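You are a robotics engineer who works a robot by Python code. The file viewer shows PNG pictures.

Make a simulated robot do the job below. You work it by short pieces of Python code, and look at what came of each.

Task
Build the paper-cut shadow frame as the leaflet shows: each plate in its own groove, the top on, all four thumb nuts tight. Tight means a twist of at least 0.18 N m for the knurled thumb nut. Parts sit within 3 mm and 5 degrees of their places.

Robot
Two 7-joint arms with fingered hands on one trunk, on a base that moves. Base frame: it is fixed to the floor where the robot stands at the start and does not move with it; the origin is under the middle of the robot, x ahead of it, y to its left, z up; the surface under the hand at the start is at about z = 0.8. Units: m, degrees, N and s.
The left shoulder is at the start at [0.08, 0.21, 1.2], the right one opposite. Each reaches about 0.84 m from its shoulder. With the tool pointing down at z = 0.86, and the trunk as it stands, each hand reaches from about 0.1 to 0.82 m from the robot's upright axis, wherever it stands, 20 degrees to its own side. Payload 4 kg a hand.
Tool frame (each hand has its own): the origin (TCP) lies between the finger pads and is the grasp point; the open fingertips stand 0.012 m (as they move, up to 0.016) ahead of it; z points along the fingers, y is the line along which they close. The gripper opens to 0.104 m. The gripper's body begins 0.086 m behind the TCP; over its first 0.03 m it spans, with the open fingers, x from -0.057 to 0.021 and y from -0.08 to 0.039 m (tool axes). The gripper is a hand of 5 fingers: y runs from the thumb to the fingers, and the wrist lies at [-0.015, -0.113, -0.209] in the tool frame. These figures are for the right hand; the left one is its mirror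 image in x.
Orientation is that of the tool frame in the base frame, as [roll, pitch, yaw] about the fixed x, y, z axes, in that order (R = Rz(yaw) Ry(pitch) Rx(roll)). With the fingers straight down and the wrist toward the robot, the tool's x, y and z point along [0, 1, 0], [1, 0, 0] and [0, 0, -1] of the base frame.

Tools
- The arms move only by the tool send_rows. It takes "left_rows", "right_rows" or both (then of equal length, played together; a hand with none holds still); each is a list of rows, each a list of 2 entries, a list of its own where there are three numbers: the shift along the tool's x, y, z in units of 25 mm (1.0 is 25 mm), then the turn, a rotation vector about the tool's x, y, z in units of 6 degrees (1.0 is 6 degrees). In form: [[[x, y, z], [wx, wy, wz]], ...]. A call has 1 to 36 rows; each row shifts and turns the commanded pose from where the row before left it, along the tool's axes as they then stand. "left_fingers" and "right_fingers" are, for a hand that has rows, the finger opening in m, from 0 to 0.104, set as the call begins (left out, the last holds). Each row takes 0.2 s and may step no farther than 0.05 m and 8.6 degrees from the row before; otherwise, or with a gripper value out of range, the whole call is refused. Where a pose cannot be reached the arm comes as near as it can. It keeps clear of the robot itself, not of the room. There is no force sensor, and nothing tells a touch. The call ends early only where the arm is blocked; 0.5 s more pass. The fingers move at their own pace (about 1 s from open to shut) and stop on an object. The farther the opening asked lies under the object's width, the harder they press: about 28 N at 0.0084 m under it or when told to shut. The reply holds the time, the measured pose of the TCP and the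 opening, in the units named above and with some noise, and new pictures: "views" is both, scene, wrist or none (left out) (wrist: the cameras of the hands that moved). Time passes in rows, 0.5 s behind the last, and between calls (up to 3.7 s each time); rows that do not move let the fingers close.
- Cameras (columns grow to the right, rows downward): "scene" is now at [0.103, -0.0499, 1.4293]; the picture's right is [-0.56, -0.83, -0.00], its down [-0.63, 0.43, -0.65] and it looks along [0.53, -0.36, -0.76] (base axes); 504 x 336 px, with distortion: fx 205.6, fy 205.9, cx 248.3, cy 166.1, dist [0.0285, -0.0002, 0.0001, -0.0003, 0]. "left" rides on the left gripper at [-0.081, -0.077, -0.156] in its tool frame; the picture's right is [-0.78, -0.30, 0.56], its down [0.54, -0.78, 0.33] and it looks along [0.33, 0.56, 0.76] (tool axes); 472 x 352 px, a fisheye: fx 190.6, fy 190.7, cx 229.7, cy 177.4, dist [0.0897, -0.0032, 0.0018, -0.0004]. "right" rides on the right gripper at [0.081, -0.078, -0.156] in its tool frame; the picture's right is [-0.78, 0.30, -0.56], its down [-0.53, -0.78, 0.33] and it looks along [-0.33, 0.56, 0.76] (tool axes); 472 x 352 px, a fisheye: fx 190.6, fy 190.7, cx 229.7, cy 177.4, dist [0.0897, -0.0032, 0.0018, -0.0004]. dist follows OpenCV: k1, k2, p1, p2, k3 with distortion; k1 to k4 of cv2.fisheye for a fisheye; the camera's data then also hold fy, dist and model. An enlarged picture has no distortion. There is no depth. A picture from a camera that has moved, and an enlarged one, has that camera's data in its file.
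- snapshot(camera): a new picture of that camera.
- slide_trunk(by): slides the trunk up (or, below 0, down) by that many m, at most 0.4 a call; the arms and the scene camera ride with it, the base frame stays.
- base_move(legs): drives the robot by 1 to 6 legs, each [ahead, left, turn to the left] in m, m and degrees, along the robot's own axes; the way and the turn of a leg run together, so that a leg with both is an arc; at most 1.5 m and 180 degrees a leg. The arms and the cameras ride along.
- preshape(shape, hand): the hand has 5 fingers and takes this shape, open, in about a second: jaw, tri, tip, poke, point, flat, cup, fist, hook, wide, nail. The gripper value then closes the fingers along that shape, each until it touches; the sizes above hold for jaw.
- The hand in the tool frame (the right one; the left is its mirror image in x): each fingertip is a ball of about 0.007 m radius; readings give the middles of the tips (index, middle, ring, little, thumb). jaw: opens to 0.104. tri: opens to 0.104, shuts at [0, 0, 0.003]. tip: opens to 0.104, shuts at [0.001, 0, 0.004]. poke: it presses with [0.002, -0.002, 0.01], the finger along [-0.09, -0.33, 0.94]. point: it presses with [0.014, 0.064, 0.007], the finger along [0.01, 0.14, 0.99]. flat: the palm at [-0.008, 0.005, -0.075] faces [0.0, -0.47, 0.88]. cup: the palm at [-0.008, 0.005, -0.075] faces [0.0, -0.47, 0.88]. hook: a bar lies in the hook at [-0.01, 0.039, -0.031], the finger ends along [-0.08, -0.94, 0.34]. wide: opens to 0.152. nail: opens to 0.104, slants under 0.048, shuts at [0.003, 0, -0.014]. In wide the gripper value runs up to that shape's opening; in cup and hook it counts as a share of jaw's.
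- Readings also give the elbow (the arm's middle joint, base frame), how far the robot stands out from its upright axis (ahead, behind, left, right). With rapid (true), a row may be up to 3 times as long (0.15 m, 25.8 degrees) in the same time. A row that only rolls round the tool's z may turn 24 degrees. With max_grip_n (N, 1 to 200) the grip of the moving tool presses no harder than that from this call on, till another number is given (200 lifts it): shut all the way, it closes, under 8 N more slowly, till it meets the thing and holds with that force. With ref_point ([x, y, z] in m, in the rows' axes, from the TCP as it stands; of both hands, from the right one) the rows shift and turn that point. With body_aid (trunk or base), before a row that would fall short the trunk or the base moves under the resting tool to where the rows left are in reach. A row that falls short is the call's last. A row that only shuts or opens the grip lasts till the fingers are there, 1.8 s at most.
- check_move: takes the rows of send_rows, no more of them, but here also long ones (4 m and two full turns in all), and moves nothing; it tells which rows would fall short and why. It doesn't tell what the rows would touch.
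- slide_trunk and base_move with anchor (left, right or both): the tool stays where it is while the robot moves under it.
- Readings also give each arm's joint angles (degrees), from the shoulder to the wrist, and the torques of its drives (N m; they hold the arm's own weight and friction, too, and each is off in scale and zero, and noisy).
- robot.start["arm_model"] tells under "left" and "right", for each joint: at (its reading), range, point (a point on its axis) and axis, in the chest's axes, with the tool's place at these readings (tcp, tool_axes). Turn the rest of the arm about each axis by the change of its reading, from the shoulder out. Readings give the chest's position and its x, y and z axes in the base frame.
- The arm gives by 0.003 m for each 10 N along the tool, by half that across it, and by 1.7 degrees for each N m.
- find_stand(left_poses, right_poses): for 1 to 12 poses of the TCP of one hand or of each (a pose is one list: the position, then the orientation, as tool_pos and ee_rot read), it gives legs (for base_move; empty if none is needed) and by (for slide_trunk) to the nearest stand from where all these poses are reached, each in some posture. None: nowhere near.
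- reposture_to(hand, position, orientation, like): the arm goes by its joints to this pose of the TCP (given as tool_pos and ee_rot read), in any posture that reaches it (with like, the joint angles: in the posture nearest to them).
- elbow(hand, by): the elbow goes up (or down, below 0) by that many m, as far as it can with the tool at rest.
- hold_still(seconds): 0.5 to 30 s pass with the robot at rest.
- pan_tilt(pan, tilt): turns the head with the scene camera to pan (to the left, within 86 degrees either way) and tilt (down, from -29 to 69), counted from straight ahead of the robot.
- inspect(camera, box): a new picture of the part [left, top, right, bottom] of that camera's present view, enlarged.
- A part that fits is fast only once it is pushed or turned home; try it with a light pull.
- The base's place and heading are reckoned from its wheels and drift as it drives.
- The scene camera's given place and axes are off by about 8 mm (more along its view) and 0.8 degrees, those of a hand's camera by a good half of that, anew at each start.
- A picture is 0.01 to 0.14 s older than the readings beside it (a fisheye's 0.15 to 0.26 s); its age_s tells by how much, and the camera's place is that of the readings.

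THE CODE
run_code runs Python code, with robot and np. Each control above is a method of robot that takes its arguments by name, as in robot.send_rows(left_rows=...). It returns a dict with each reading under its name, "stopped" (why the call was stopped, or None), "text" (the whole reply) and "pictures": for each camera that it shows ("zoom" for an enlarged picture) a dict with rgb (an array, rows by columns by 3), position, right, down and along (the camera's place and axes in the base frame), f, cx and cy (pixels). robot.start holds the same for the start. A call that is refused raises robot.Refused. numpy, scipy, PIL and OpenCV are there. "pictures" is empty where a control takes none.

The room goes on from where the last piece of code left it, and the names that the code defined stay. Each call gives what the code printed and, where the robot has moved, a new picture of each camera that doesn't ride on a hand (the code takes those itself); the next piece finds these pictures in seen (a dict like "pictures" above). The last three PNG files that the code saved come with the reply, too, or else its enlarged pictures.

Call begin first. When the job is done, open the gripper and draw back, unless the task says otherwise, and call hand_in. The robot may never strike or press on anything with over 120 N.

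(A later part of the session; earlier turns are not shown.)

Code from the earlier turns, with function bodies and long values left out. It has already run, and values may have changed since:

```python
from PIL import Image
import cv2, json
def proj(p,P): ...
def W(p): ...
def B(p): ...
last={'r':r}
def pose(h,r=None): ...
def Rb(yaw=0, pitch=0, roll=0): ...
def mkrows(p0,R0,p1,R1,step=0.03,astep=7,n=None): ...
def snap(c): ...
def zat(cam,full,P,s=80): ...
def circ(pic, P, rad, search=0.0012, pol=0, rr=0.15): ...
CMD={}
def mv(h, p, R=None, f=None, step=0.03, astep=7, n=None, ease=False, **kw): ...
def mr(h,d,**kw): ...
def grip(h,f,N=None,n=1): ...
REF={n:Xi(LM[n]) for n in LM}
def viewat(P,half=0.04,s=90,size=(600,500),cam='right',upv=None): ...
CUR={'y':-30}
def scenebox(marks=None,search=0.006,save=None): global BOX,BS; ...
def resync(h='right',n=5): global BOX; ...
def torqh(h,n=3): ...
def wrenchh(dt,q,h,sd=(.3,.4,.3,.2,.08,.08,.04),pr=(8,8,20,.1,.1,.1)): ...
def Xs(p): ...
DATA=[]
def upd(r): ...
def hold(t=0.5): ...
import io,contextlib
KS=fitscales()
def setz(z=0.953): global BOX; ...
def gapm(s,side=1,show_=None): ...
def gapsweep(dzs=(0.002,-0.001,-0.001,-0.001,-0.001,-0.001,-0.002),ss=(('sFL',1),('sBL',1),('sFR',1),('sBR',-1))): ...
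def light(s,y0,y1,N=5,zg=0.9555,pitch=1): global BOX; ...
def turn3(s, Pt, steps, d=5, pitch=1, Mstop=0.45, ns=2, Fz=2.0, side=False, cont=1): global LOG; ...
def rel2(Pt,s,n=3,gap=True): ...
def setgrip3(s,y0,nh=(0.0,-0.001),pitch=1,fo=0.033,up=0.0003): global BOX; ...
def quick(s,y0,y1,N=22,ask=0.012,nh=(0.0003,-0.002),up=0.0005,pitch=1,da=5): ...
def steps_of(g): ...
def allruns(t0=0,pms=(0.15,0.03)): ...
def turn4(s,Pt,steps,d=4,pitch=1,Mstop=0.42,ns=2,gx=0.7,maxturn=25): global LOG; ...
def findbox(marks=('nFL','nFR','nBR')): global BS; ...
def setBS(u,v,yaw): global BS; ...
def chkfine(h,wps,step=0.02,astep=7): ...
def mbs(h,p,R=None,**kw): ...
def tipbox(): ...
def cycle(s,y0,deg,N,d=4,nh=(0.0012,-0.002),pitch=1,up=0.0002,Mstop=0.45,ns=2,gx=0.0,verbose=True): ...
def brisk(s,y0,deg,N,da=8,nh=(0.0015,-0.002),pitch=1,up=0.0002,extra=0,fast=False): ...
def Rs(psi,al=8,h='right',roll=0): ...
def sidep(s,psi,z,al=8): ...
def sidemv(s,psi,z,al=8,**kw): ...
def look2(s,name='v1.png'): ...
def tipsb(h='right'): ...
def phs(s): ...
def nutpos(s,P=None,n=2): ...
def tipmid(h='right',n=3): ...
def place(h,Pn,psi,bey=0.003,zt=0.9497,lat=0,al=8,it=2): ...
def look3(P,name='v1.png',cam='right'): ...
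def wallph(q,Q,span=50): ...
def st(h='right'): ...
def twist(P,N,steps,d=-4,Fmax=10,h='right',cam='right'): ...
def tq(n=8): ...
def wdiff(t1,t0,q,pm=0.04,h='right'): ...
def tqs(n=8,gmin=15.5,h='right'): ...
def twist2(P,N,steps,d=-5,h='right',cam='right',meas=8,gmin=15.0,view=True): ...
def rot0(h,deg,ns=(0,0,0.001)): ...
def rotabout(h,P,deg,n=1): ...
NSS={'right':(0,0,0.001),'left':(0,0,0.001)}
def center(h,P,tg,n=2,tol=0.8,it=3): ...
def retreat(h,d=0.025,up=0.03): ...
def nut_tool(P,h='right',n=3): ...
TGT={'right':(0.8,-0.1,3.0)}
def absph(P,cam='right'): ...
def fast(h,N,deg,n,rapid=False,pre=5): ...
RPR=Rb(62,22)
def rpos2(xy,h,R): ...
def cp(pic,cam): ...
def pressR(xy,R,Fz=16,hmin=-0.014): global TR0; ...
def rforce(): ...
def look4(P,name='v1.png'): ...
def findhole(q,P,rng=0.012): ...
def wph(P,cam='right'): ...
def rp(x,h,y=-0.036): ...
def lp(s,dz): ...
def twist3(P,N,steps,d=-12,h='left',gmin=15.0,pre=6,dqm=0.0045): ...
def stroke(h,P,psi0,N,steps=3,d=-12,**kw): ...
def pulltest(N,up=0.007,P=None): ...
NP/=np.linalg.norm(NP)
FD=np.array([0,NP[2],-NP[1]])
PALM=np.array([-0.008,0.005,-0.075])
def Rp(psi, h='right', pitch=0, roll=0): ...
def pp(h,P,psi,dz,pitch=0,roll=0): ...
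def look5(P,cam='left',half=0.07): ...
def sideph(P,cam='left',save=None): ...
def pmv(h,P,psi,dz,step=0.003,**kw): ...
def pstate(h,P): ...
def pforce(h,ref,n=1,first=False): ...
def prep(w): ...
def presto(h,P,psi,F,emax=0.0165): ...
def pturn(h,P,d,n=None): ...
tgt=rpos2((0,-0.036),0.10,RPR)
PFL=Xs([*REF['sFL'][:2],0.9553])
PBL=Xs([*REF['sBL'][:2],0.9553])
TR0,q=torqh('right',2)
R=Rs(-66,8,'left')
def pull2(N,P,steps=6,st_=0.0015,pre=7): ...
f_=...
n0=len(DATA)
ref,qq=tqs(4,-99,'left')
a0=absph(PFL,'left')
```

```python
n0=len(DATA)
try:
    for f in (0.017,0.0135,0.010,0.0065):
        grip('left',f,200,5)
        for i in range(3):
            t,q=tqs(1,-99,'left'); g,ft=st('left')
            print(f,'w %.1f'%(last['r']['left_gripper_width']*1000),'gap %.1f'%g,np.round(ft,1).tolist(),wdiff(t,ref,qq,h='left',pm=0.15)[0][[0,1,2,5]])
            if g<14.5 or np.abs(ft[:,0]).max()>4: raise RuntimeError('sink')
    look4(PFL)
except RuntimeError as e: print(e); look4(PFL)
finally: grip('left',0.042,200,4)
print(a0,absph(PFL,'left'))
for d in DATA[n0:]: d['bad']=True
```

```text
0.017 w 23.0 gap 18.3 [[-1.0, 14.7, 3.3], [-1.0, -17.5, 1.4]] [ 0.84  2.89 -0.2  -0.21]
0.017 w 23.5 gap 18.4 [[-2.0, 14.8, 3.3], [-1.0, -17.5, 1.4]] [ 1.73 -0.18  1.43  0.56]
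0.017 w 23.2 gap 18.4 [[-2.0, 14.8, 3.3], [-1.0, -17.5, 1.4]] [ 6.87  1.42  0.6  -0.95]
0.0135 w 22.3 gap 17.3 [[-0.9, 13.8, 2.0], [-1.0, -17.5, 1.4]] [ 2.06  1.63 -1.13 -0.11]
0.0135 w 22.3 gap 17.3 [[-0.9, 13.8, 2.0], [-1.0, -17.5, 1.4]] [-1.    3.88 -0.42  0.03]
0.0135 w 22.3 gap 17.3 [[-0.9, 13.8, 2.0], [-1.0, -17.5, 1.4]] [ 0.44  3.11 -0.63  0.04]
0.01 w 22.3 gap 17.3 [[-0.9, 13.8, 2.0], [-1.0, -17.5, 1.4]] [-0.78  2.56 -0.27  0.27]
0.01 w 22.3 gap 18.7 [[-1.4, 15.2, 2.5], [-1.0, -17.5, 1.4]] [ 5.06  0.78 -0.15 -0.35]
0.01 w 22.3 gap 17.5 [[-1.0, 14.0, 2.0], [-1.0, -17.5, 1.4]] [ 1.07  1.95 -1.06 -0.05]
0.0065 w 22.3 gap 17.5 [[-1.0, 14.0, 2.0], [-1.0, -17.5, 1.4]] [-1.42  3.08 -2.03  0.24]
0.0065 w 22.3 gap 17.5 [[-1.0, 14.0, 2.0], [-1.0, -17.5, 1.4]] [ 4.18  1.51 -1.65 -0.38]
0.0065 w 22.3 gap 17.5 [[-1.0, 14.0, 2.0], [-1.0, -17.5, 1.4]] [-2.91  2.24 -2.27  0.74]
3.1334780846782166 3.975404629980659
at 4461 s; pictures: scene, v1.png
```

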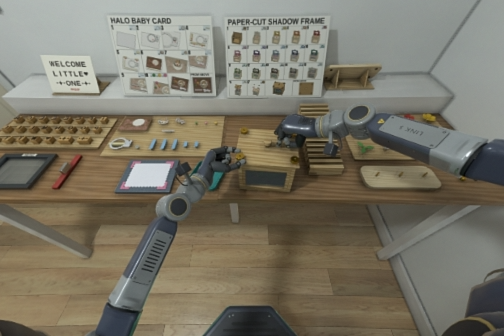

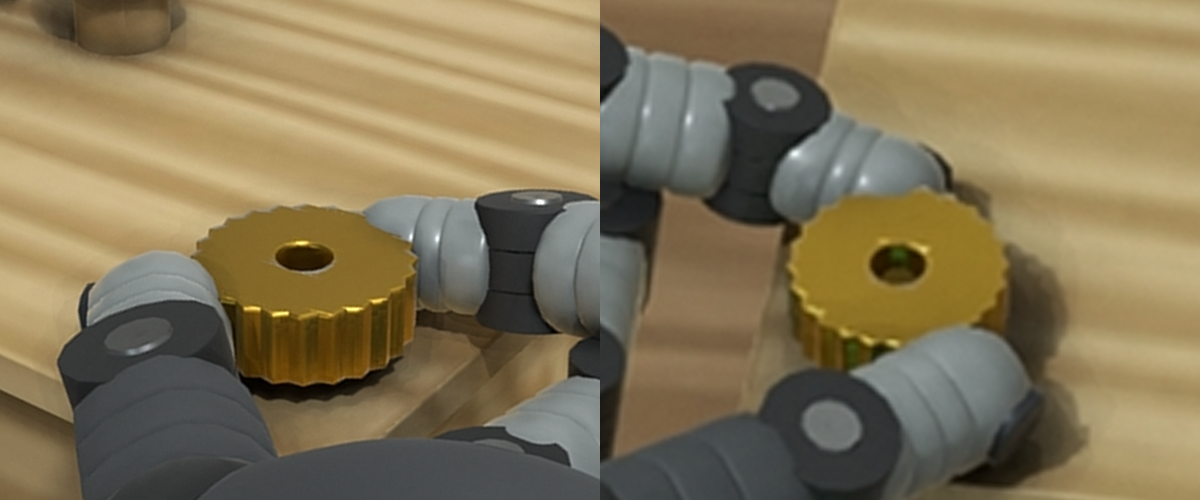

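```python
def twist4(P,fs,steps,d=-6,h='left',gmin=14.5,dqm=0.0045,xmax=3.8):
    ph,amp,a0,Q0,q,sc=wph(P,h); ab=(ph+a0)%15; a_start=ab; tot=0; log=[]
    try:
        for f in fs: grip(h,f,200,5)
        for i in range(steps+1):
            if i: rot0(h,d,NSS[h])
            g,ft=st(h); w_=last['r'][h+'_gripper_width']*1000
            bad=g<gmin or np.abs(ft[:,0]).max()>xmax
            if bad: log.append('abort g%.1f x%.0f/%.0f'%(g,ft[0,0],ft[1,0])); break
            ph,amp,a0,Q,q,sc=wph(Q0,h); a2=(ph+a0)%15; lo=max(7.5-d/2 if i else 7.5,7.5); dd=(a2-ab+lo)%15-lo; tot+=dd; ab=a2
            dq=CMD[h][1].T@(Q-Q0)*1000
            log.append('[%.1f g%.1f w%.0f x%.0f/%.0f dq %.1f,%.1f]'%(dd,g,w_,ft[0,0],ft[1,0],dq[1],dq[2]))
            if np.linalg.norm((Q-Q0)[:2])>dqm: log.append('abort dq'); break
    finally:
        grip(h,0.042,200,4)
    ph,amp,a0,Q,q,sc=wph(Q0,h); a2=(ph+a0)%15; tot+=(a2-ab+7.5)%15-7.5
    print(' start %.1f'%a_start,' '.join(log),'=> %.1f (abs %.1f)'%(tot,a2)); return tot
def stroke4(h,P,psi0,fs=(0.017,0.0125),steps=5,d=-6,**kw):
    n0=len(DATA)
    rot0(h,psi0+4-CUR['psi']); rot0(h,-4)
    with contextlib.redirect_stdout(io.StringIO()) as f_: center(h,P,TGT[h],tol=0.9,it=4,n=2)
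    print(f_.getvalue().strip().split('\n')[-1]); r=twist4(P,fs,steps,d,h,**kw)
    for d_ in DATA[n0:]: d_['bad']=True
    return r
TGT['left']=(-1.0,0,1.5)
stroke4('left',PFL,-62)
print(scenebox(['sFL','sBL'],0.008))
```

```text
nut in tool [-0.4 -0.7  1.7] err [-0.6 -0.4 -0.6]
 start 3.4 abort g16.0 x-8/-3 => -0.9 (abs 2.5)
(array([ 552.4, -249.4,  952.7]), np.float64(-5.67), 2)
at 4470 s; pictures: scene, 12322_zoom.png, 12324_zoom.png, 12325_zoom.png
```

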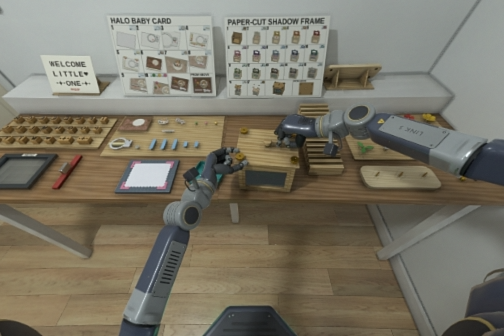

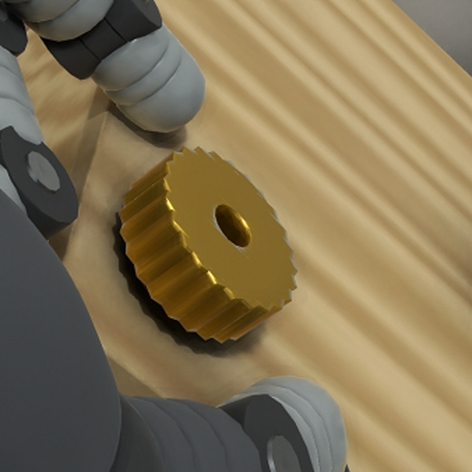

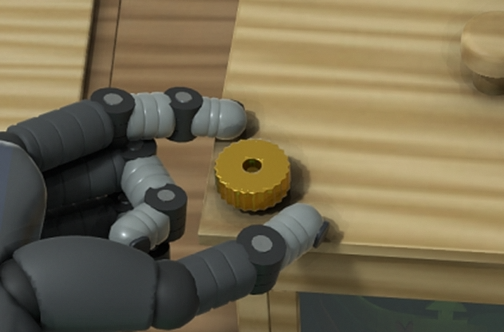

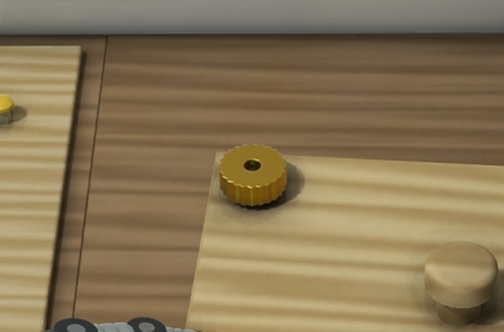

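```python
def twist4(P,fs,steps,d=-6,h='left',gmin=14.5,dqm=0.0045,xmax=4.8,down=0.0025):
    ph,amp,a0,Q0,q,sc=wph(P,h); ab=(ph+a0)%15; a_start=ab; tot=0; log=[]; low=0
    try:
        grip(h,fs[0],200,5); mr(h,[0,0,-down],step=0.002); low=down
        g,ft=st(h); log.append('(g%.1f x%.0f/%.0f)'%(g,ft[0,0],ft[1,0]))
        for f in fs[1:]: grip(h,f,200,3)
        for i in range(steps+1):
            if i: rot0(h,d,NSS[h])
            g,ft=st(h); w_=last['r'][h+'_gripper_width']*1000
            bad=g<gmin or np.abs(ft[:,0]).max()>xmax
            if bad: log.append('abort g%.1f x%.0f/%.0f'%(g,ft[0,0],ft[1,0])); break
            ph,amp,a0,Q,q,sc=wph(Q0,h); a2=(ph+a0)%15; lo=max(7.5-d/2 if i else 7.5,7.5); dd=(a2-ab+lo)%15-lo; tot+=dd; ab=a2
            dq=CMD[h][1].T@(Q-Q0)*1000
            if i==0: Q1=Q
            log.append('[%.1f g%.1f w%.0f x%.0f/%.0f dq %.1f,%.1f]'%(dd,g,w_,ft[0,0],ft[1,0],dq[1],dq[2]))
            if np.linalg.norm((Q-Q1)[:2])>dqm: log.append('abort dq'); break
    finally:
        if low: mr(h,[0,0,low],step=0.003,f=0.042)
        grip(h,0.042,200,3)
    ph,amp,a0,Q,q,sc=wph(Q0,h); a2=(ph+a0)%15; tot+=(a2-ab+7.5)%15-7.5
    print(' start %.1f'%a_start,' '.join(log),'=> %.1f (abs %.1f)'%(tot,a2)); return tot
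TGT['left']=(-1.3,0,1.5)
stroke4('left',PFL,-65,fs=(0.0205,0.0165,0.0125))
print(scenebox(['sFL','sBL'],0.008))
```

```text
nut in tool [-0.7 -0.2  1.6] err [-0.2 -0.1 -0.6]
!! off [-1.3 -5.7  2. ] 0.3 None
 start 2.7 (g19.5 x-1/-2) [-3.6 g17.4 w18 x-2/-3 dq 2.5,-4.0] [-2.3 g16.0 w18 x-1/-3 dq 2.4,-5.1] abort g13.2 x-2/-3 => -3.8 (abs 13.9)
(array([ 552.4, -249.3,  952.8]), np.float64(-5.65), 2)
at 4483 s; pictures: scene, 12353_zoom.png, 12355_zoom.png, 12356_zoom.png
```

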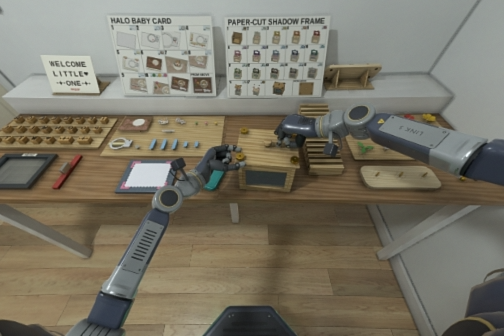

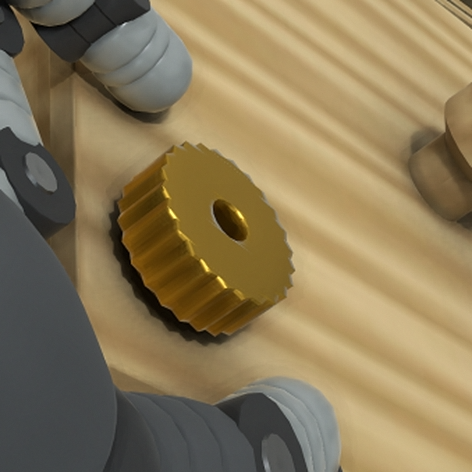

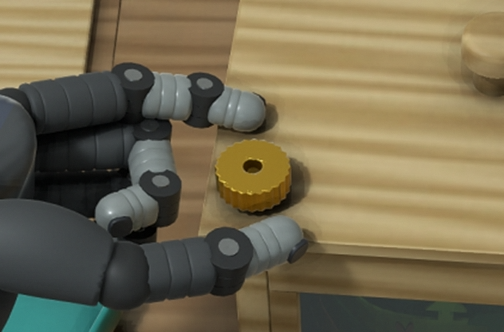

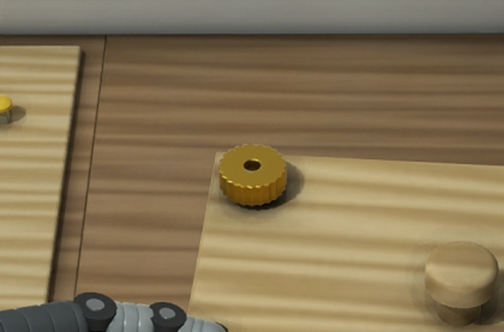

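```python
def twist5(P,f1,f2=None,steps=3,d=-6,h='left',gmin=14.5,dqm=0.0045,xmax=4.8,down=0.001):
    ph,amp,a0,Q0,q,sc=wph(P,h); ab=(ph+a0)%15; a_start=ab; tot=0; log=[]; low=0
    try:
        grip(h,f1,200,3); g,ft=st(h); log.append('(g%.1f w%.0f x%.0f/%.0f)'%(g,last['r'][h+'_gripper_width']*1000,ft[0,0],ft[1,0]))
        if down: mr(h,[0,0,-down],step=0.002,f=f2); low=down
        for i in range(steps+1):
            if i: rot0(h,d,NSS[h])
            g,ft=st(h); w_=last['r'][h+'_gripper_width']*1000
            if g<gmin or np.abs(ft[:,0]).max()>xmax: log.append('abort g%.1f x%.0f/%.0f'%(g,ft[0,0],ft[1,0])); break
            ph,amp,a0,Q,q,sc=wph(Q0,h); a2=(ph+a0)%15; lo=max(7.5-d/2 if i else 7.5,7.5); dd=(a2-ab+lo)%15-lo; tot+=dd; ab=a2
            dq=CMD[h][1].T@(Q-Q0)*1000
            if i==0: Q1=Q
            log.append('[%.1f g%.1f w%.0f x%.0f/%.0f y%.0f dq %.1f,%.1f]'%(dd,g,w_,ft[0,0],ft[1,0],ft[:,1].mean(),dq[1],dq[2]))
            if np.linalg.norm((Q-Q1)[:2])>dqm: log.append('abort dq'); break
    finally:
        if low: mr(h,[0,0,low],step=0.003,f=0.042)
        grip(h,0.042,200,3)
    ph,amp,a0,Q,q,sc=wph(Q0,h); a2=(ph+a0)%15; tot+=(a2-ab+7.5)%15-7.5
    print(' start %.1f'%a_start,' '.join(log),'=> %.1f (abs %.1f)'%(tot,a2)); return tot
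def stroke5(h,P,psi0,f1=0.017,f2=None,**kw):
    n0=len(DATA)
    rot0(h,psi0+4-CUR['psi']); rot0(h,-4)
    with contextlib.redirect_stdout(io.StringIO()) as f_: center(h,P,TGT[h],tol=0.8,it=4,n=2)
    print(f_.getvalue().strip().split('\n')[-1]); r=twist5(P,f1,f2,h=h,**kw)
    for d_ in DATA[n0:]: d_['bad']=True
    return r
TGT['left']=(-1.2,0,2.2)
stroke5('left',PFL,-68,steps=4)
stroke5('left',PFL,-68,0.017,0.0125,steps=4)
print(scenebox(['sFL','sBL'],0.008))
```

```text
nut in tool [-0.9  0.9  3.3] err [ 1.2 -0.6 -0.5]
 start 14.6 (g19.9 w25 x-8/-3) [0.6 g20.1 w23 x-1/-3 y-0 dq 2.3,-1.0] [0.1 g19.8 w22 x-1/-3 y-1 dq 1.0,-1.3] [-0.1 g19.2 w23 x-0/-2 y-1 dq 0.4,-0.9] [0.6 g18.1 w23 x-0/-2 y-1 dq 0.5,0.8] abort g18.4 x-8/-5 => 0.2 (abs 14.8)
  nut in tool [-1.5 -0.3  2.2] err [-0.3 -0.2  0.3]
 start 13.0 (g32.4 w35 x-2/-1) [0.6 g32.4 w35 x-2/-1 y-4 dq 1.7,-0.2] [0.1 g23.7 w30 x-1/-3 y-2 dq -0.2,0.7] [2.1 g19.1 w26 x-2/-3 y-1 dq 1.0,1.7] [1.0 g20.7 w23 x-2/-2 y-2 dq 0.5,2.8] abort g13.4 x-3/-2 => 1.6 (abs 14.7)
(array([ 552.4, -249.3,  952.8]), np.float64(-5.67), 2)
at 4511 s; pictures: scene, 12440_zoom.png, 12442_zoom.png, 12443_zoom.png
```

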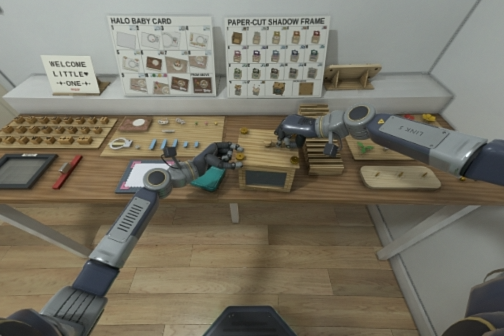

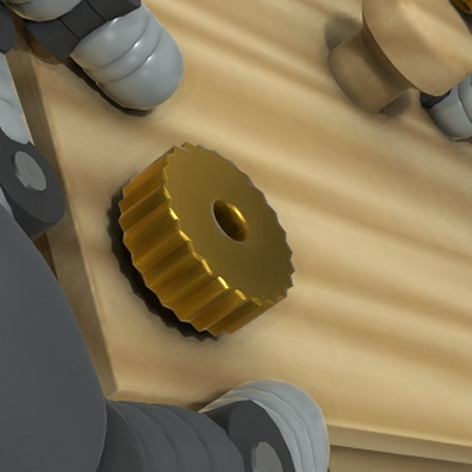

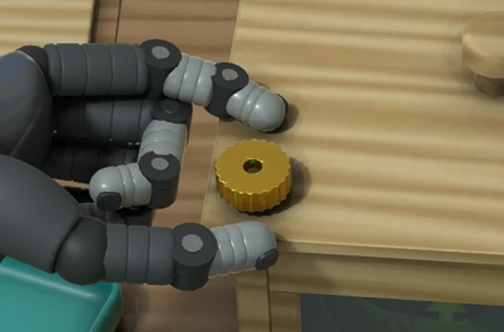

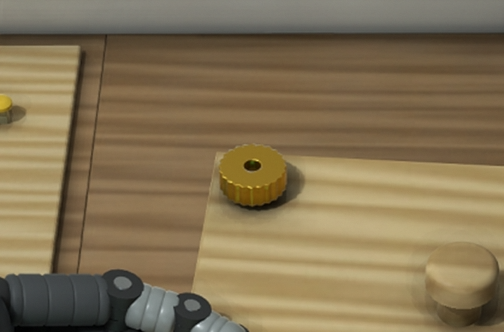

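```python
def squeeze(h,fs=(0.017,0.0135),waits=(8,6),log=None):
    for f,n in zip(fs,waits):
        grip(h,f,200,n); g,ft=st(h); w_=last['r'][h+'_gripper_width']*1000
        log.append('(g%.1f w%.1f x%.1f/%.1f z%.1f/%.1f)'%(g,w_,ft[0,0],ft[1,0],ft[0,2],ft[1,2]))
        if g<15.5 or np.abs(ft[:,0]).max()>3.5 or g>24: return False
    return True
def twist6(P,h,steps=2,d=-8,fs=(0.017,0.0135),waits=(8,6)):
    ph,amp,a0,Q0,q,sc=wph(P,h); ab=(ph+a0)%15; a_start=ab; tot=0; log=[]
    try:
        if squeeze(h,fs,waits,log):
            for i in range(steps+1):
                if i: rot0(h,d,NSS[h])
                g,ft=st(h); w_=last['r'][h+'_gripper_width']*1000
                if g<14.5 or np.abs(ft[:,0]).max()>4.5: log.append('abort g%.1f x%.0f/%.0f'%(g,ft[0,0],ft[1,0])); break
                ph,amp,a0,Q,q,sc=wph(Q0,h); a2=(ph+a0)%15; lo=max(7.5-d/2 if i else 7.5,7.5); dd=(a2-ab+lo)%15-lo; tot+=dd; ab=a2
                dq=CMD[h][1].T@(Q-Q0)*1000
                log.append('[%.1f g%.1f w%.0f x%.0f/%.0f z%.1f/%.1f dq %.1f,%.1f]'%(dd,g,w_,ft[0,0],ft[1,0],ft[0,2],ft[1,2],dq[1],dq[2]))
                if np.linalg.norm((Q-Q0)[:2])>0.0055: log.append('abort dq'); break
    finally:
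        grip(h,0.042,200,3)
    ph,amp,a0,Q,q,sc=wph(Q0,h); a2=(ph+a0)%15; tot+=(a2-ab+7.5)%15-7.5
    print(' start %.1f'%a_start,' '.join(log),'=> %.1f (abs %.1f)'%(tot,a2)); return tot
def stroke6(h,P,psi0,**kw):
    n0=len(DATA)
    rot0(h,psi0+4-CUR['psi']); rot0(h,-4)
    with contextlib.redirect_stdout(io.StringIO()) as f_: center(h,P,TGT[h],tol=0.7,it=4,n=3)
    print(f_.getvalue().strip().split('\n')[-1]); r=twist6(P,h,**kw)
    for d_ in DATA[n0:]: d_['bad']=True
    return r
TGT['left']=(-1.0,0,1.7)
for k in range(3): stroke6('left',PFL,-70)
print(scenebox(['sFL','sBL'],0.008))
```

```text
nut in tool [-1.5 -0.8  1.9] err [-0.7 -0.5  0.5]
 start 14.0 (g19.5 w23.5 x-0.2/-1.1 z2.3/1.7) (g18.5 w20.3 x-0.7/0.2 z2.6/2.7) [0.1 g18.5 w20 x-1/0 z2.6/2.7 dq 0.1,-2.8] [-0.2 g18.0 w20 x-1/-1 z2.5/2.9 dq -0.6,-1.9] [0.1 g19.5 w21 x-1/-1 z3.2/3.4 dq -1.8,-1.5] => 0.9 (abs 14.9)
  nut in tool [ 0.  -0.   3.6] err [ 0.6 -1.6 -1.3]
 start 13.7 (g17.0 w21.4 x-0.4/-0.2 z2.7/2.2) (g18.5 w19.5 x-2.0/-1.9 z2.9/3.1) [0.1 g18.5 w20 x-2/-2 z2.9/3.1 dq 2.1,-2.8] [-0.1 g16.9 w18 x-1/-2 z2.9/3.1 dq 2.3,-1.3] [0.6 g17.9 w18 x-1/-2 z3.4/3.6 dq 0.9,-1.9] => 1.0 (abs 14.7)
  nut in tool [-1.7 -1.2 -1.2] err [-2.1  2.2  1.1]
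 start 13.5 (g32.1 w34.4 x-0.7/-0.6 z3.2/3.1) => 0.4 (abs 13.9)
(array([ 552.4, -249.1,  952.8]), np.float64(-5.69), 2)
at 4560 s; pictures: scene, 12558_zoom.png, 12560_zoom.png, 12561_zoom.png
```

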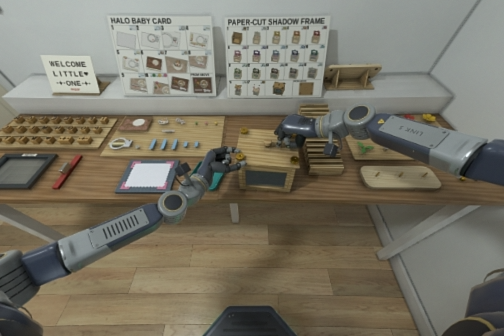

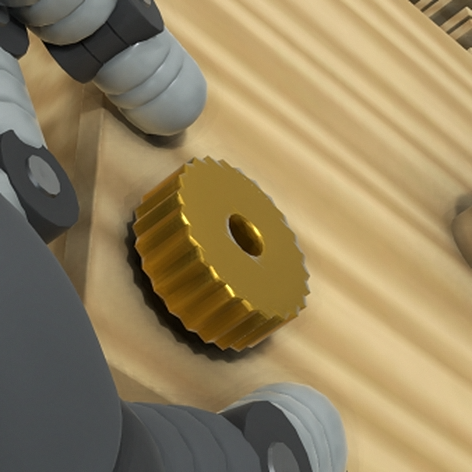

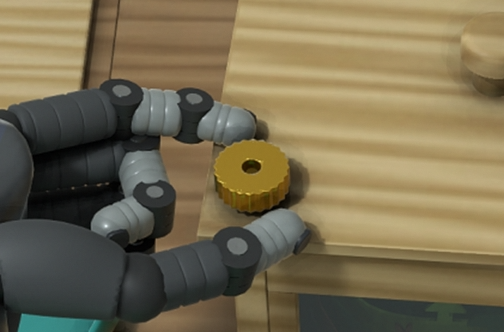

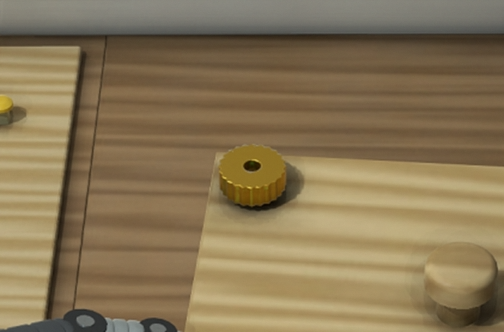

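```python
n0=len(DATA)
retreat('left',0.035,0.01)
with contextlib.redirect_stdout(io.StringIO()): rp(0,0.006)
mr('right',[0,0,0.05],step=0.02)
RP2=Rb(50,15); XY=(-0.026,0.036)
if chkfine('right',[(B(rpos2(XY,0.056,RP2)),RP2),(B(rpos2(XY,0.0,RP2)),RP2)]):
    mbs('right',B(rpos2(XY,0.056,RP2)),RP2,step=0.02); resync('right',2)
    mbs('right',B(rpos2(XY,0.02,RP2)),RP2,step=0.01)
    P=Xs([-0.015,0.015,0.965]); a,_=viewat(P,0.08,110,(700,600),'scene'); b,_=viewat(P,0.07,140,(700,600),'left'); Image.fromarray(np.hstack([a,b])).save('v1.png')
for d in DATA[n0:]: d['bad']=True
```

```text
7 every row is in reach
 resync [-1.6  0.4  1.4] [ 0.45 -0.22  0.1 ]
at 4572 s; pictures: scene, v1.png
```

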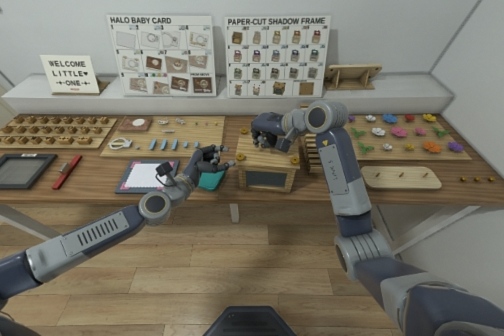

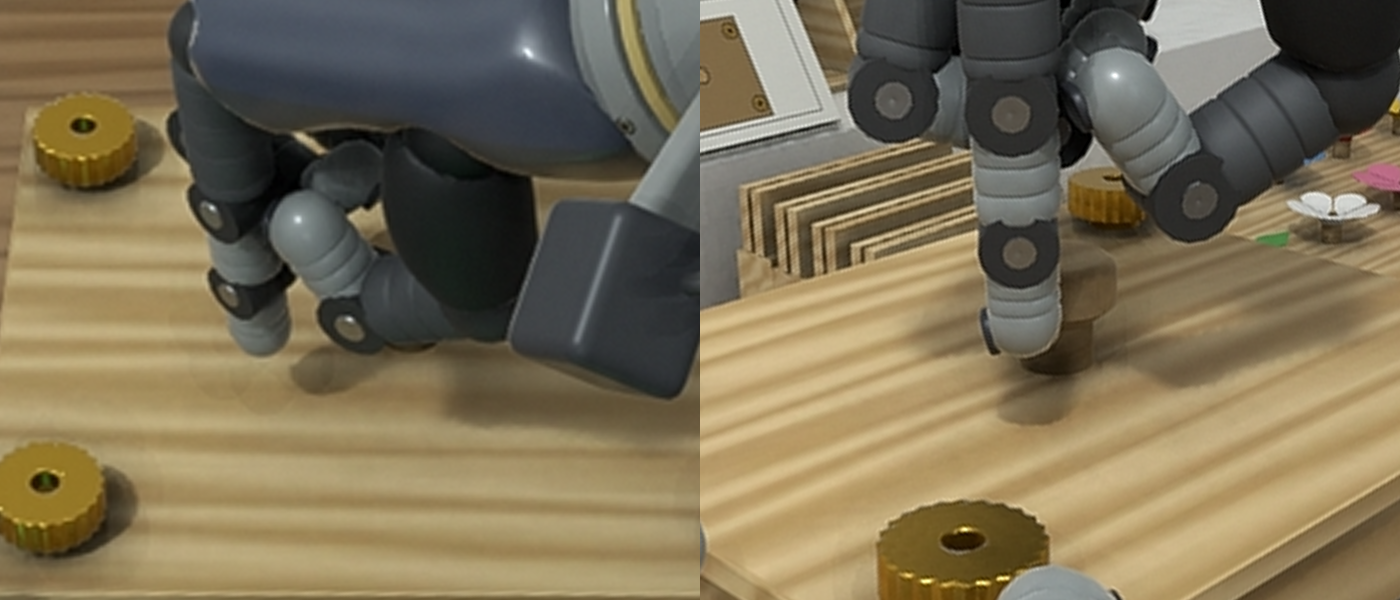

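```python
n0=len(DATA)
def rpress(xy,R,F=22):
    global TR0
    with contextlib.redirect_stdout(io.StringIO()):
        mv('right',rpos2(xy,0.005,R),R,step=0.006); TR0,q=torqh('right',2); h=-0.004
        while True:
            mv('right',rpos2(xy,h,R),R,step=0.003); e=pose('right')[0][2]-CMD['right'][0][2]; f=wrenchh((np.array(last['r']['right_joint torques'])-TR0)/KS,last['r']['right_joint angles'],'right')[:3]
            if -f[2]>F or e>0.0115 or h<-0.017: break
            h-=0.0025
    print('press',round(h*1000,1),round(e*1000,1),np.round(f,1))
rpress(XY,RP2,25)
R=Rs(-66,8,'left'); CUR['psi']=-66
mbs('left',B(np.array([PFL[0],PFL[1],0.956])-R[:,2]*0.035),R,step=0.015); resync('left',3)
mbs('left',B(np.array([PFL[0],PFL[1],0.952])-R[:,2]*0.003),R,step=0.008); rot0('left',-4)
def pull3(P,steps=8,st_=0.002):
    with contextlib.redirect_stdout(io.StringIO()) as f_: center('left',P,TGT['left'],tol=0.7,it=4,n=3)
    print(f_.getvalue().strip().split('\n')[-1])
    p00=CMD['left'][0].copy(); R=CMD['left'][1]; ref,qq=tqs(4,-99,'left')
    def rel():
        full=cp(snap('left'),'left'); Pp=P+(CMD['left'][0]-p00); q=cp(zat('left',full,Pp,64),'left'); Q,s0=findhole(q,Pp); Q=circ(q,Q,0.0032,0.001,0,0.04)[0]; Q=circ(q,Q,0.0032,0.0005,0,0.04)[0]
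        d=Q-q['position']; el=-np.arctan2(d[2],np.hypot(d[0],d[1])); return el*np.linalg.norm(Pp-q['position'])/np.cos(el)*1000
    log=[]
    try:
        ok=squeeze('left',(0.017,0.0135),(8,6),log); print(log)
        if ok:
            h0=rel(); z0=np.mean([pose('left')[0][2]])
            for i in range(steps+1):
                if i: mv('left',p00+[0,0,st_*i],R,step=0.002)
                t1=np.array([last['r']['left_joint torques']]); g,ft=st('left'); f=wdiff(t1,ref,qq,h='left',pm=0.15)[0][:3]; h=rel()-h0
                print(i,'Fz',f[2],'gap %.1f'%g,'x',np.round(ft[:,0],1),'hand-nut %.1f'%h,'hand %.1f'%((pose('left')[0][2]-z0)*1000))
                if g<14.5 or h-ft[:,0].min()>6.5: break
    finally:
        grip('left',0.042,200,4); mv('left',p00,R,step=0.004)
pull3(PFL)
print(absph(PFL,'left'))
for d in DATA[n0:]: d['bad']=True
```

```text
press -11.5 11.7 [  0.3   0.7 -16.9]
 resync [-0.7  1.   0.8] [-0.2  -0.18 -0.41]
  nut in tool [-0.7  0.1  1.2] err [-0.1  0.5 -0.2]
['(g20.2 w22.4 x-1.4/-0.5 z3.3/3.1)', '(g17.5 w20.3 x-4.4/-1.3 z3.9/1.9)']
13.180590779430162
at 4593 s; pictures: scene, 12594_zoom.png, 12600_zoom.png, 12610_zoom.png
```

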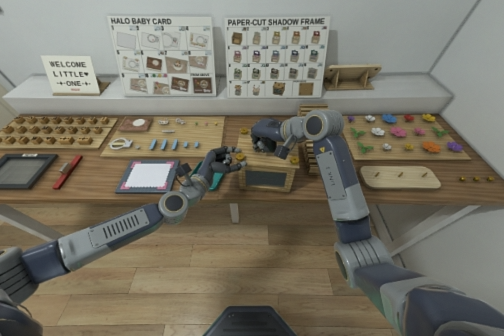

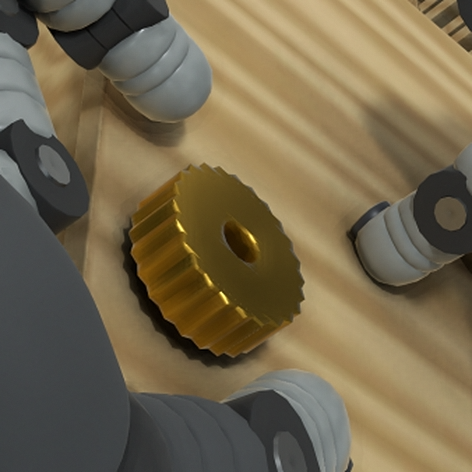

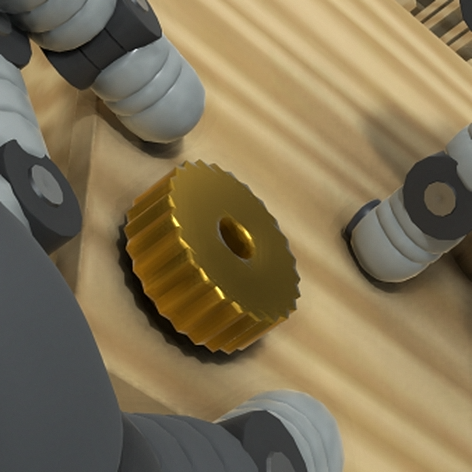

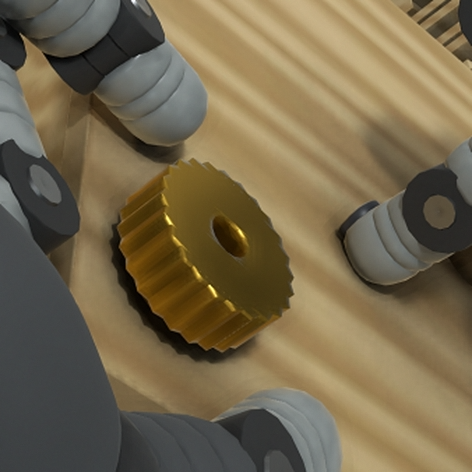

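```python
n0=len(DATA)
with contextlib.redirect_stdout(io.StringIO()): mr('right',[0,0,-0.0025],step=0.003)
TGT['left']=(-1.1,0,1.7)
for k in range(2):
    rot0('left',4); rot0('left',-4); pull3(PFL)
print(absph(PFL,'left'))
for d in DATA[n0:]: d['bad']=True
```

```text
nut in tool [-1.1 -0.4  1.6] err [-0.4 -0.   0. ]
['(g20.0 w21.2 x-1.7/-1.0 z4.0/2.1)', '(g17.9 w18.8 x0.7/0.1 z3.9/2.6)']
0 Fz 0.06 gap 17.9 x [0.7 0.1] hand-nut -0.0 hand 0.0
1 Fz 2.46 gap 17.9 x [0.7 0.1] hand-nut 0.3 hand 1.7
2 Fz 8.6 gap 18.9 x [0.7 1.3] hand-nut 1.8 hand 1.8
3 Fz 10.31 gap 18.8 x [0.7 1.7] hand-nut 2.6 hand 3.6
4 Fz -7.42 gap 0.4 x [-2.  -3.3] hand-nut 9.1 hand 10.6
  nut in tool [0.1 0.8 2.6] err [ 1.  -0.4 -1.3]
['(g19.7 w20.0 x0.6/-1.2 z3.2/2.8)', '(g19.4 w18.4 x-1.2/-1.2 z4.4/2.8)']
0 Fz 1.86 gap 19.4 x [-1.2 -1.2] hand-nut 0.0 hand 0.0
1 Fz 5.07 gap 18.8 x [-2.  -1.2] hand-nut 1.3 hand 0.2
2 Fz 6.75 gap 17.7 x [-0.2 -1.2] hand-nut 1.3 hand 1.7
3 Fz 8.27 gap 17.3 x [-0.2  0.4] hand-nut 3.4 hand 4.6
4 Fz 11.02 gap 19.3 x [-0.2  1.4] hand-nut 4.3 hand 4.8
!! off [ 1.2 -2.4 -6.8] 0.4 None
5 Fz 12.6 gap 19.3 x [-0.2  1.4] hand-nut 5.9 hand 5.2
!! off [ 1.  -2.5 -6.2] 0.4 None
6 Fz 12.73 gap 18.8 x [-0.2  0.9] hand-nut 8.8 hand 7.8
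14.514070243814245
at 4637 s; pictures: scene, 12700_zoom.png, 12703_zoom.png, 12707_zoom.png
```

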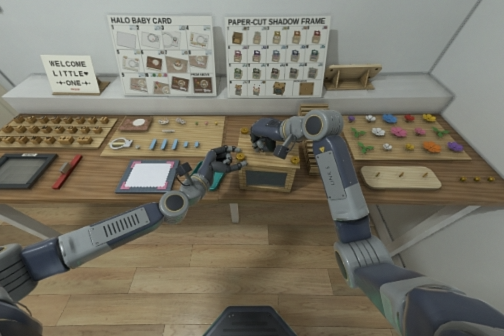

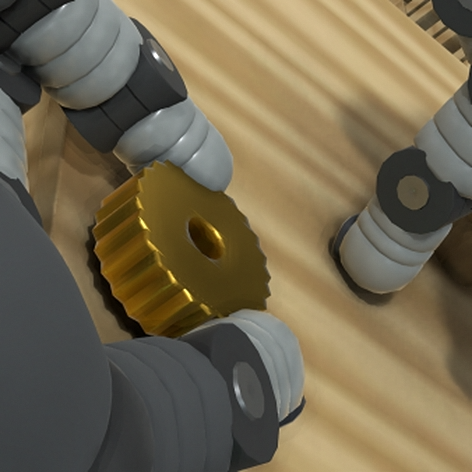

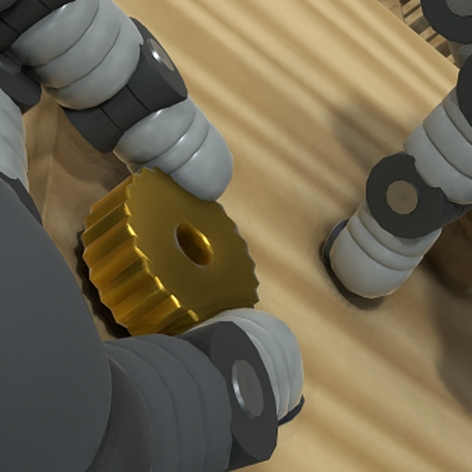

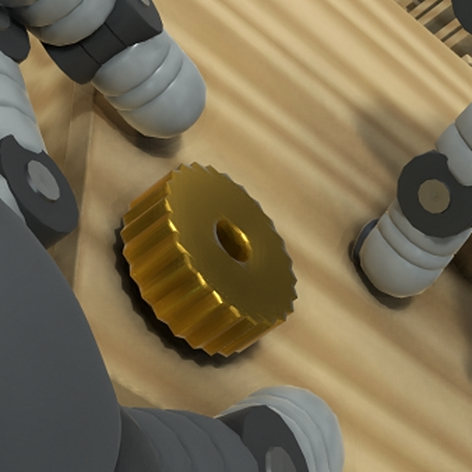

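```python
def twist7(P,h,fs,steps=2,d=-7,gt=15.8,shot=False):
    ph,amp,a0,Q0,q,sc=wph(P,h); ab=(ph+a0)%15; a_start=ab; tot=0; log=[]
    try:
        ok=True
        for f in fs:
            grip(h,f,200,3); g,ft=st(h); w_=last['r'][h+'_gripper_width']*1000
            log.append('(%.0f: g%.1f w%.1f x%.0f/%.0f)'%(f*1000,g,w_,ft[0,0],ft[1,0]))
            if g<12 or np.abs(ft[:,0]).max()>4.5 or (f<0.02 and g>24): ok=False; break
            if g<gt: break
        if ok:
            if shot: look4(P)
            for i in range(steps+1):
                if i: rot0(h,d,NSS[h])
                g,ft=st(h); w_=last['r'][h+'_gripper_width']*1000
                if g<11.5 or np.abs(ft[:,0]).max()>5: log.append('abort g%.1f x%.0f/%.0f'%(g,ft[0,0],ft[1,0])); break
                ph,amp,a0,Q,q,sc=wph(Q0,h); a2=(ph+a0)%15; lo=max(7.5-d/2 if i else 7.5,7.5); dd=(a2-ab+lo)%15-lo; tot+=dd; ab=a2
                dq=CMD[h][1].T@(Q-Q0)*1000
                log.append('[%.1f g%.1f w%.0f x%.0f/%.0f dq %.1f,%.1f]'%(dd,g,w_,ft[0,0],ft[1,0],dq[1],dq[2]))
                if np.linalg.norm((Q-Q0)[:2])>0.0055: log.append('abort dq'); break
    finally:
        grip(h,0.042,200,3)
    ph,amp,a0,Q,q,sc=wph(Q0,h); a2=(ph+a0)%15; tot+=(a2-ab+7.5)%15-7.5
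    print(' start %.1f'%a_start,' '.join(log),'=> %.1f (abs %.1f)'%(tot,a2)); return tot
def stroke7(h,P,psi0,fs=(0.027,0.0235,0.020,0.0165,0.013,0.0095,0.006),**kw):
    n0=len(DATA)
    rot0(h,psi0+4-CUR['psi']); rot0(h,-4)
    with contextlib.redirect_stdout(io.StringIO()) as f_: center(h,P,TGT[h],tol=0.8,it=3,n=3)
    print(f_.getvalue().strip().split('\n')[-1]); r=twist7(P,h,fs,**kw)
    for d_ in DATA[n0:]: d_['bad']=True
    return r
print(scenebox(['sFL','sBL'],0.008))
TGT['left']=(-1.1,0,2.4)
stroke7('left',PFL,-68,shot=True); stroke7('left',PFL,-68)
```

```text
(array([ 552.6, -249.1,  952.8]), np.float64(-5.71), 2)
  nut in tool [-1.2 -0.1  2.3] err [-0.1  0.   0.1]
 start 14.0 (27: g29.8 w31.8 x-2/-1) (24: g28.6 w30.8 x-1/-1) (20: g11.2 w20.9 x-1/-2) => -6.5 (abs 7.5)
  nut in tool [-1.6  0.3  3.2] err [ 0.6 -0.7  0.4]
 start 7.5 (27: g29.8 w26.5 x0/0) (24: g24.7 w22.3 x0/1) (20: g19.8 w20.3 x-1/-0) (16: g19.8 w18.2 x0/-1) (13: g19.5 w17.2 x-2/-1) (10: g18.0 w15.9 x-1/0) (6: g-0.6 w9.2 x-4/6) => 4.3 (abs 11.8)
at 4665 s; pictures: scene, 12751_zoom.png, 12754_zoom.png, 12764_zoom.png
```

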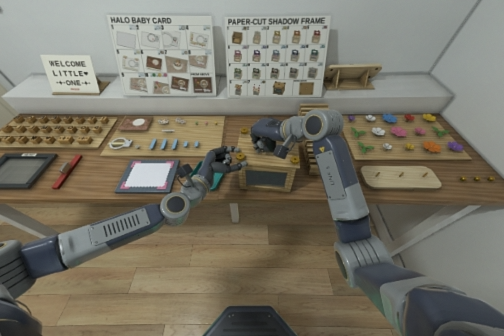

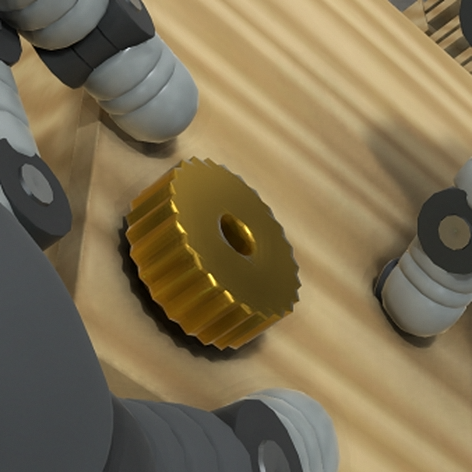

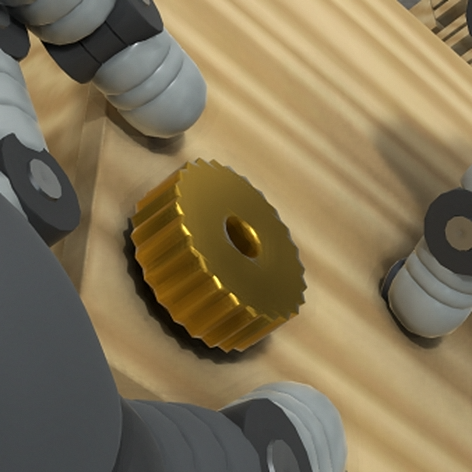

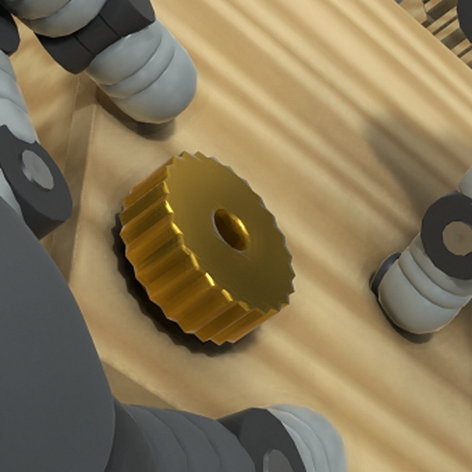

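```python
print(scenebox(['sFL','sBL'],0.014),rforce())
```

```text
(array([ 552.8, -249.3,  952.7]), np.float64(-5.67), 2) [  0.7  -0.7 -17.7]
at 4666 s; pictures: scene, 12767_zoom.png, 12768_zoom.png
```

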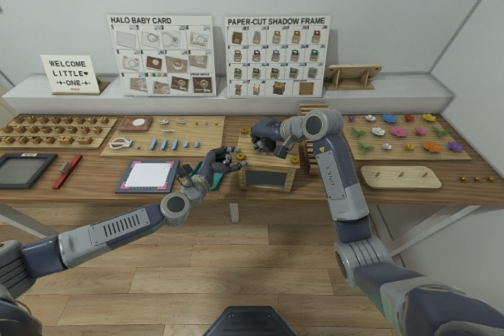

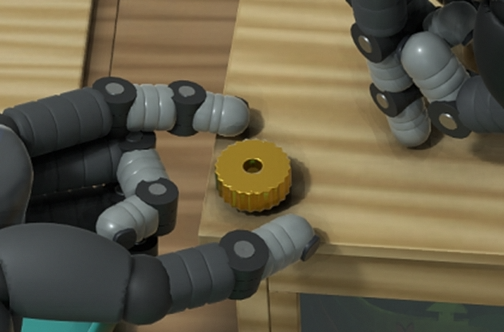

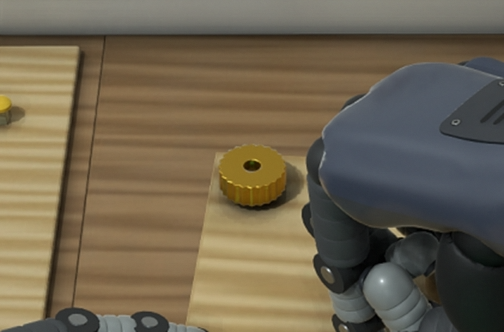

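```python
n0=len(DATA)
retreat('left',0.04,0.02)
with contextlib.redirect_stdout(io.StringIO()): mr('right',[0,0,0.022],step=0.004)
mr('right',[0,0,0.09],step=0.02); resync('right',2)
mbs('left',[0.42,-0.02,0.99],Rs(-60,8,'left'),step=0.02)
upd(robot.preshape(shape='fist',hand='right')); hold(); hold()
X_=np.cross(FD,NP); ft=np.array(last['r']['right_fingertips']); print(np.round(np.c_[(ft-PALM)@X_,(ft-PALM)@FD,(ft-PALM)@NP]*1000,1))
print(last['r']['right_joint angles'],np.round(B(CMD['right'][0]),3))
FC=PALM+FD*0.032+NP*0.01
for yaw in (90,60,0,-60,-90,-120,180):
    R=Rb(yaw,-62); p=W([0.52,-0.25,1.03])-R@FC
    p0,R0=CMD['right']; t=robot.check_move(right_rows=mkrows(p0,R0,p,R,0.03,8)[:36])['text']; print(yaw,t[:330].replace('\n',' | '))
for d in DATA[n0:]: d['bad']=True
```

```text
resync [ 2.  -0.4  2.3] [ 0.4  -0.14 -0.1 ]
[[ 13.4  -0.4  19.4]
 [ -1.   -3.   21. ]
 [-17.   -8.1  18.2]
 [-28.9  -9.2  14.2]
 [ 28.1  37.8  43. ]]
[7.6, 53.2, -19.5, 87.7, -134.8, 88.4, 161.2] [ 0.531 -0.214  1.053]
90 every row is in reach | right fingertips at the last pose, as now bent (base frame): [[0.359, -0.441, 1.061], [0.372, -0.448, 1.063], [0.388, -0.451, 1.068], [0.401, -0.453, 1.07], [0.337, -0.457, 1.023]]
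60 every row is in reach | right fingertips at the last pose, as now bent (base frame): [[0.36, -0.432, 1.061], [0.368, -0.445, 1.063], [0.38, -0.456, 1.068], [0.39, -0.464, 1.07], [0.332, -0.435, 1.022]]
0 right hand would fall short: row 5, 6, 7, 8, 9, 10, 11, 12 (row 5: joint 5, 6, 7 at its end (1 is at the shoulder); short by 0.004 m and 3.0 degrees; another posture of the arm reaches the last pose; with body_aid the robot looks for a place from which the rows are in reach) | right fingertips at the last pose, as now bent (base f
-60 right hand would fall short: row 4, 5, 6, 7, 8, 9, 10, 11, 12, 13, 14, 15, 16 (row 4: joint 5, 7 at its end (1 is at the shoulder); short by 0.003 m and 5.0 degrees; another posture of the arm reaches the last pose; with body_aid the robot looks for a place from which the rows are in reach) | right fingertips at the last pose, as 
-90 right hand would fall short: row 4, 5, 6, 7, 8, 9, 10, 11, 12, 13, 14, 15, 16, 17, 18, 19 (row 4: joint 5, 7 at its end (1 is at the shoulder); short by 0.001 m and 4.0 degrees; another posture of the arm reaches the last pose; with body_aid the robot looks for a place from which the rows are in reach) | right fingertips at the la
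-120 right hand would fall short: row 5, 6, 7, 8, 9, 10, 11, 12, 13, 14, 15, 16, 17, 18, 19, 20, 21, 22 (row 5: joint 5, 7 at its end (1 is at the shoulder); short by 0.001 m and 8.0 degrees; another posture of the arm reaches the last pose; with body_aid the robot looks for a place from which the rows are in reach) | right fingertips 
180 every row is in reach | right fingertips at the last pose, as now bent (base frame): [[0.379, -0.454, 1.061], [0.386, -0.441, 1.063], [0.39, -0.425, 1.068], [0.391, -0.413, 1.07], [0.395, -0.477, 1.023]]
at 4677 s; pictures: scene
```

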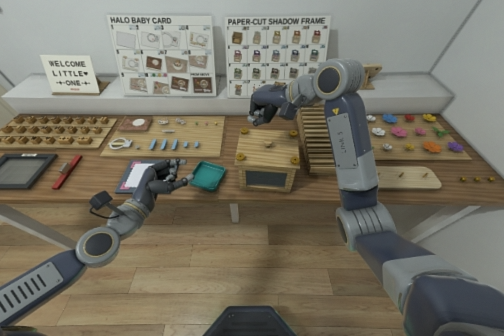

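```python
n0=len(DATA)
R=Rb(120,-62); Pf=W([0.50,-0.20,1.075]); p=Pf-R@FC
if chkfine('right',[(B(p),R)]):
    mbs('right',B(p),R,step=0.02); resync('right',2)
    ft=np.array(last['r']['right_fingertips']); print(np.round(np.c_[(ft-PALM)@X_,(ft-PALM)@FD,(ft-PALM)@NP]*1000,1),last['r']['right_joint angles'])
    def mark(cam,half,s):
        a,v=viewat(Pf+[0,0,0.02],half,s,(800,700),cam); a=np.ascontiguousarray(a)
        for dx in (-0.02,0,0.02):
            for dn in (-0.02,0,0.02):
                uv=proj(v,Pf+R@(X_*dx+NP*dn)); cv2.circle(a,(int(uv[0]),int(uv[1])),3,(255,0,0) if dx==0 and dn==0 else (255,255,0),-1)
        return a
    Image.fromarray(np.hstack([mark('left',0.07,110),mark('scene',0.08,110)])).save('v1.png')
for d in DATA[n0:]: d['bad']=True
```

```text
15 every row is in reach
 resync [-0.3 -0.8 -0.6] [ 0.41 -0.06 -0.2 ]
[[ 13.4  -0.4  19.4]
 [ -1.   -3.   21. ]
 [-17.   -8.1  18.2]
 [-28.9  -9.2  14.2]
 [ 28.1  37.8  43. ]] [-2.3, 99.3, -86.2, 56.1, -107.1, 109.2, 113.7]
at 4682 s; pictures: scene, v1.png
```

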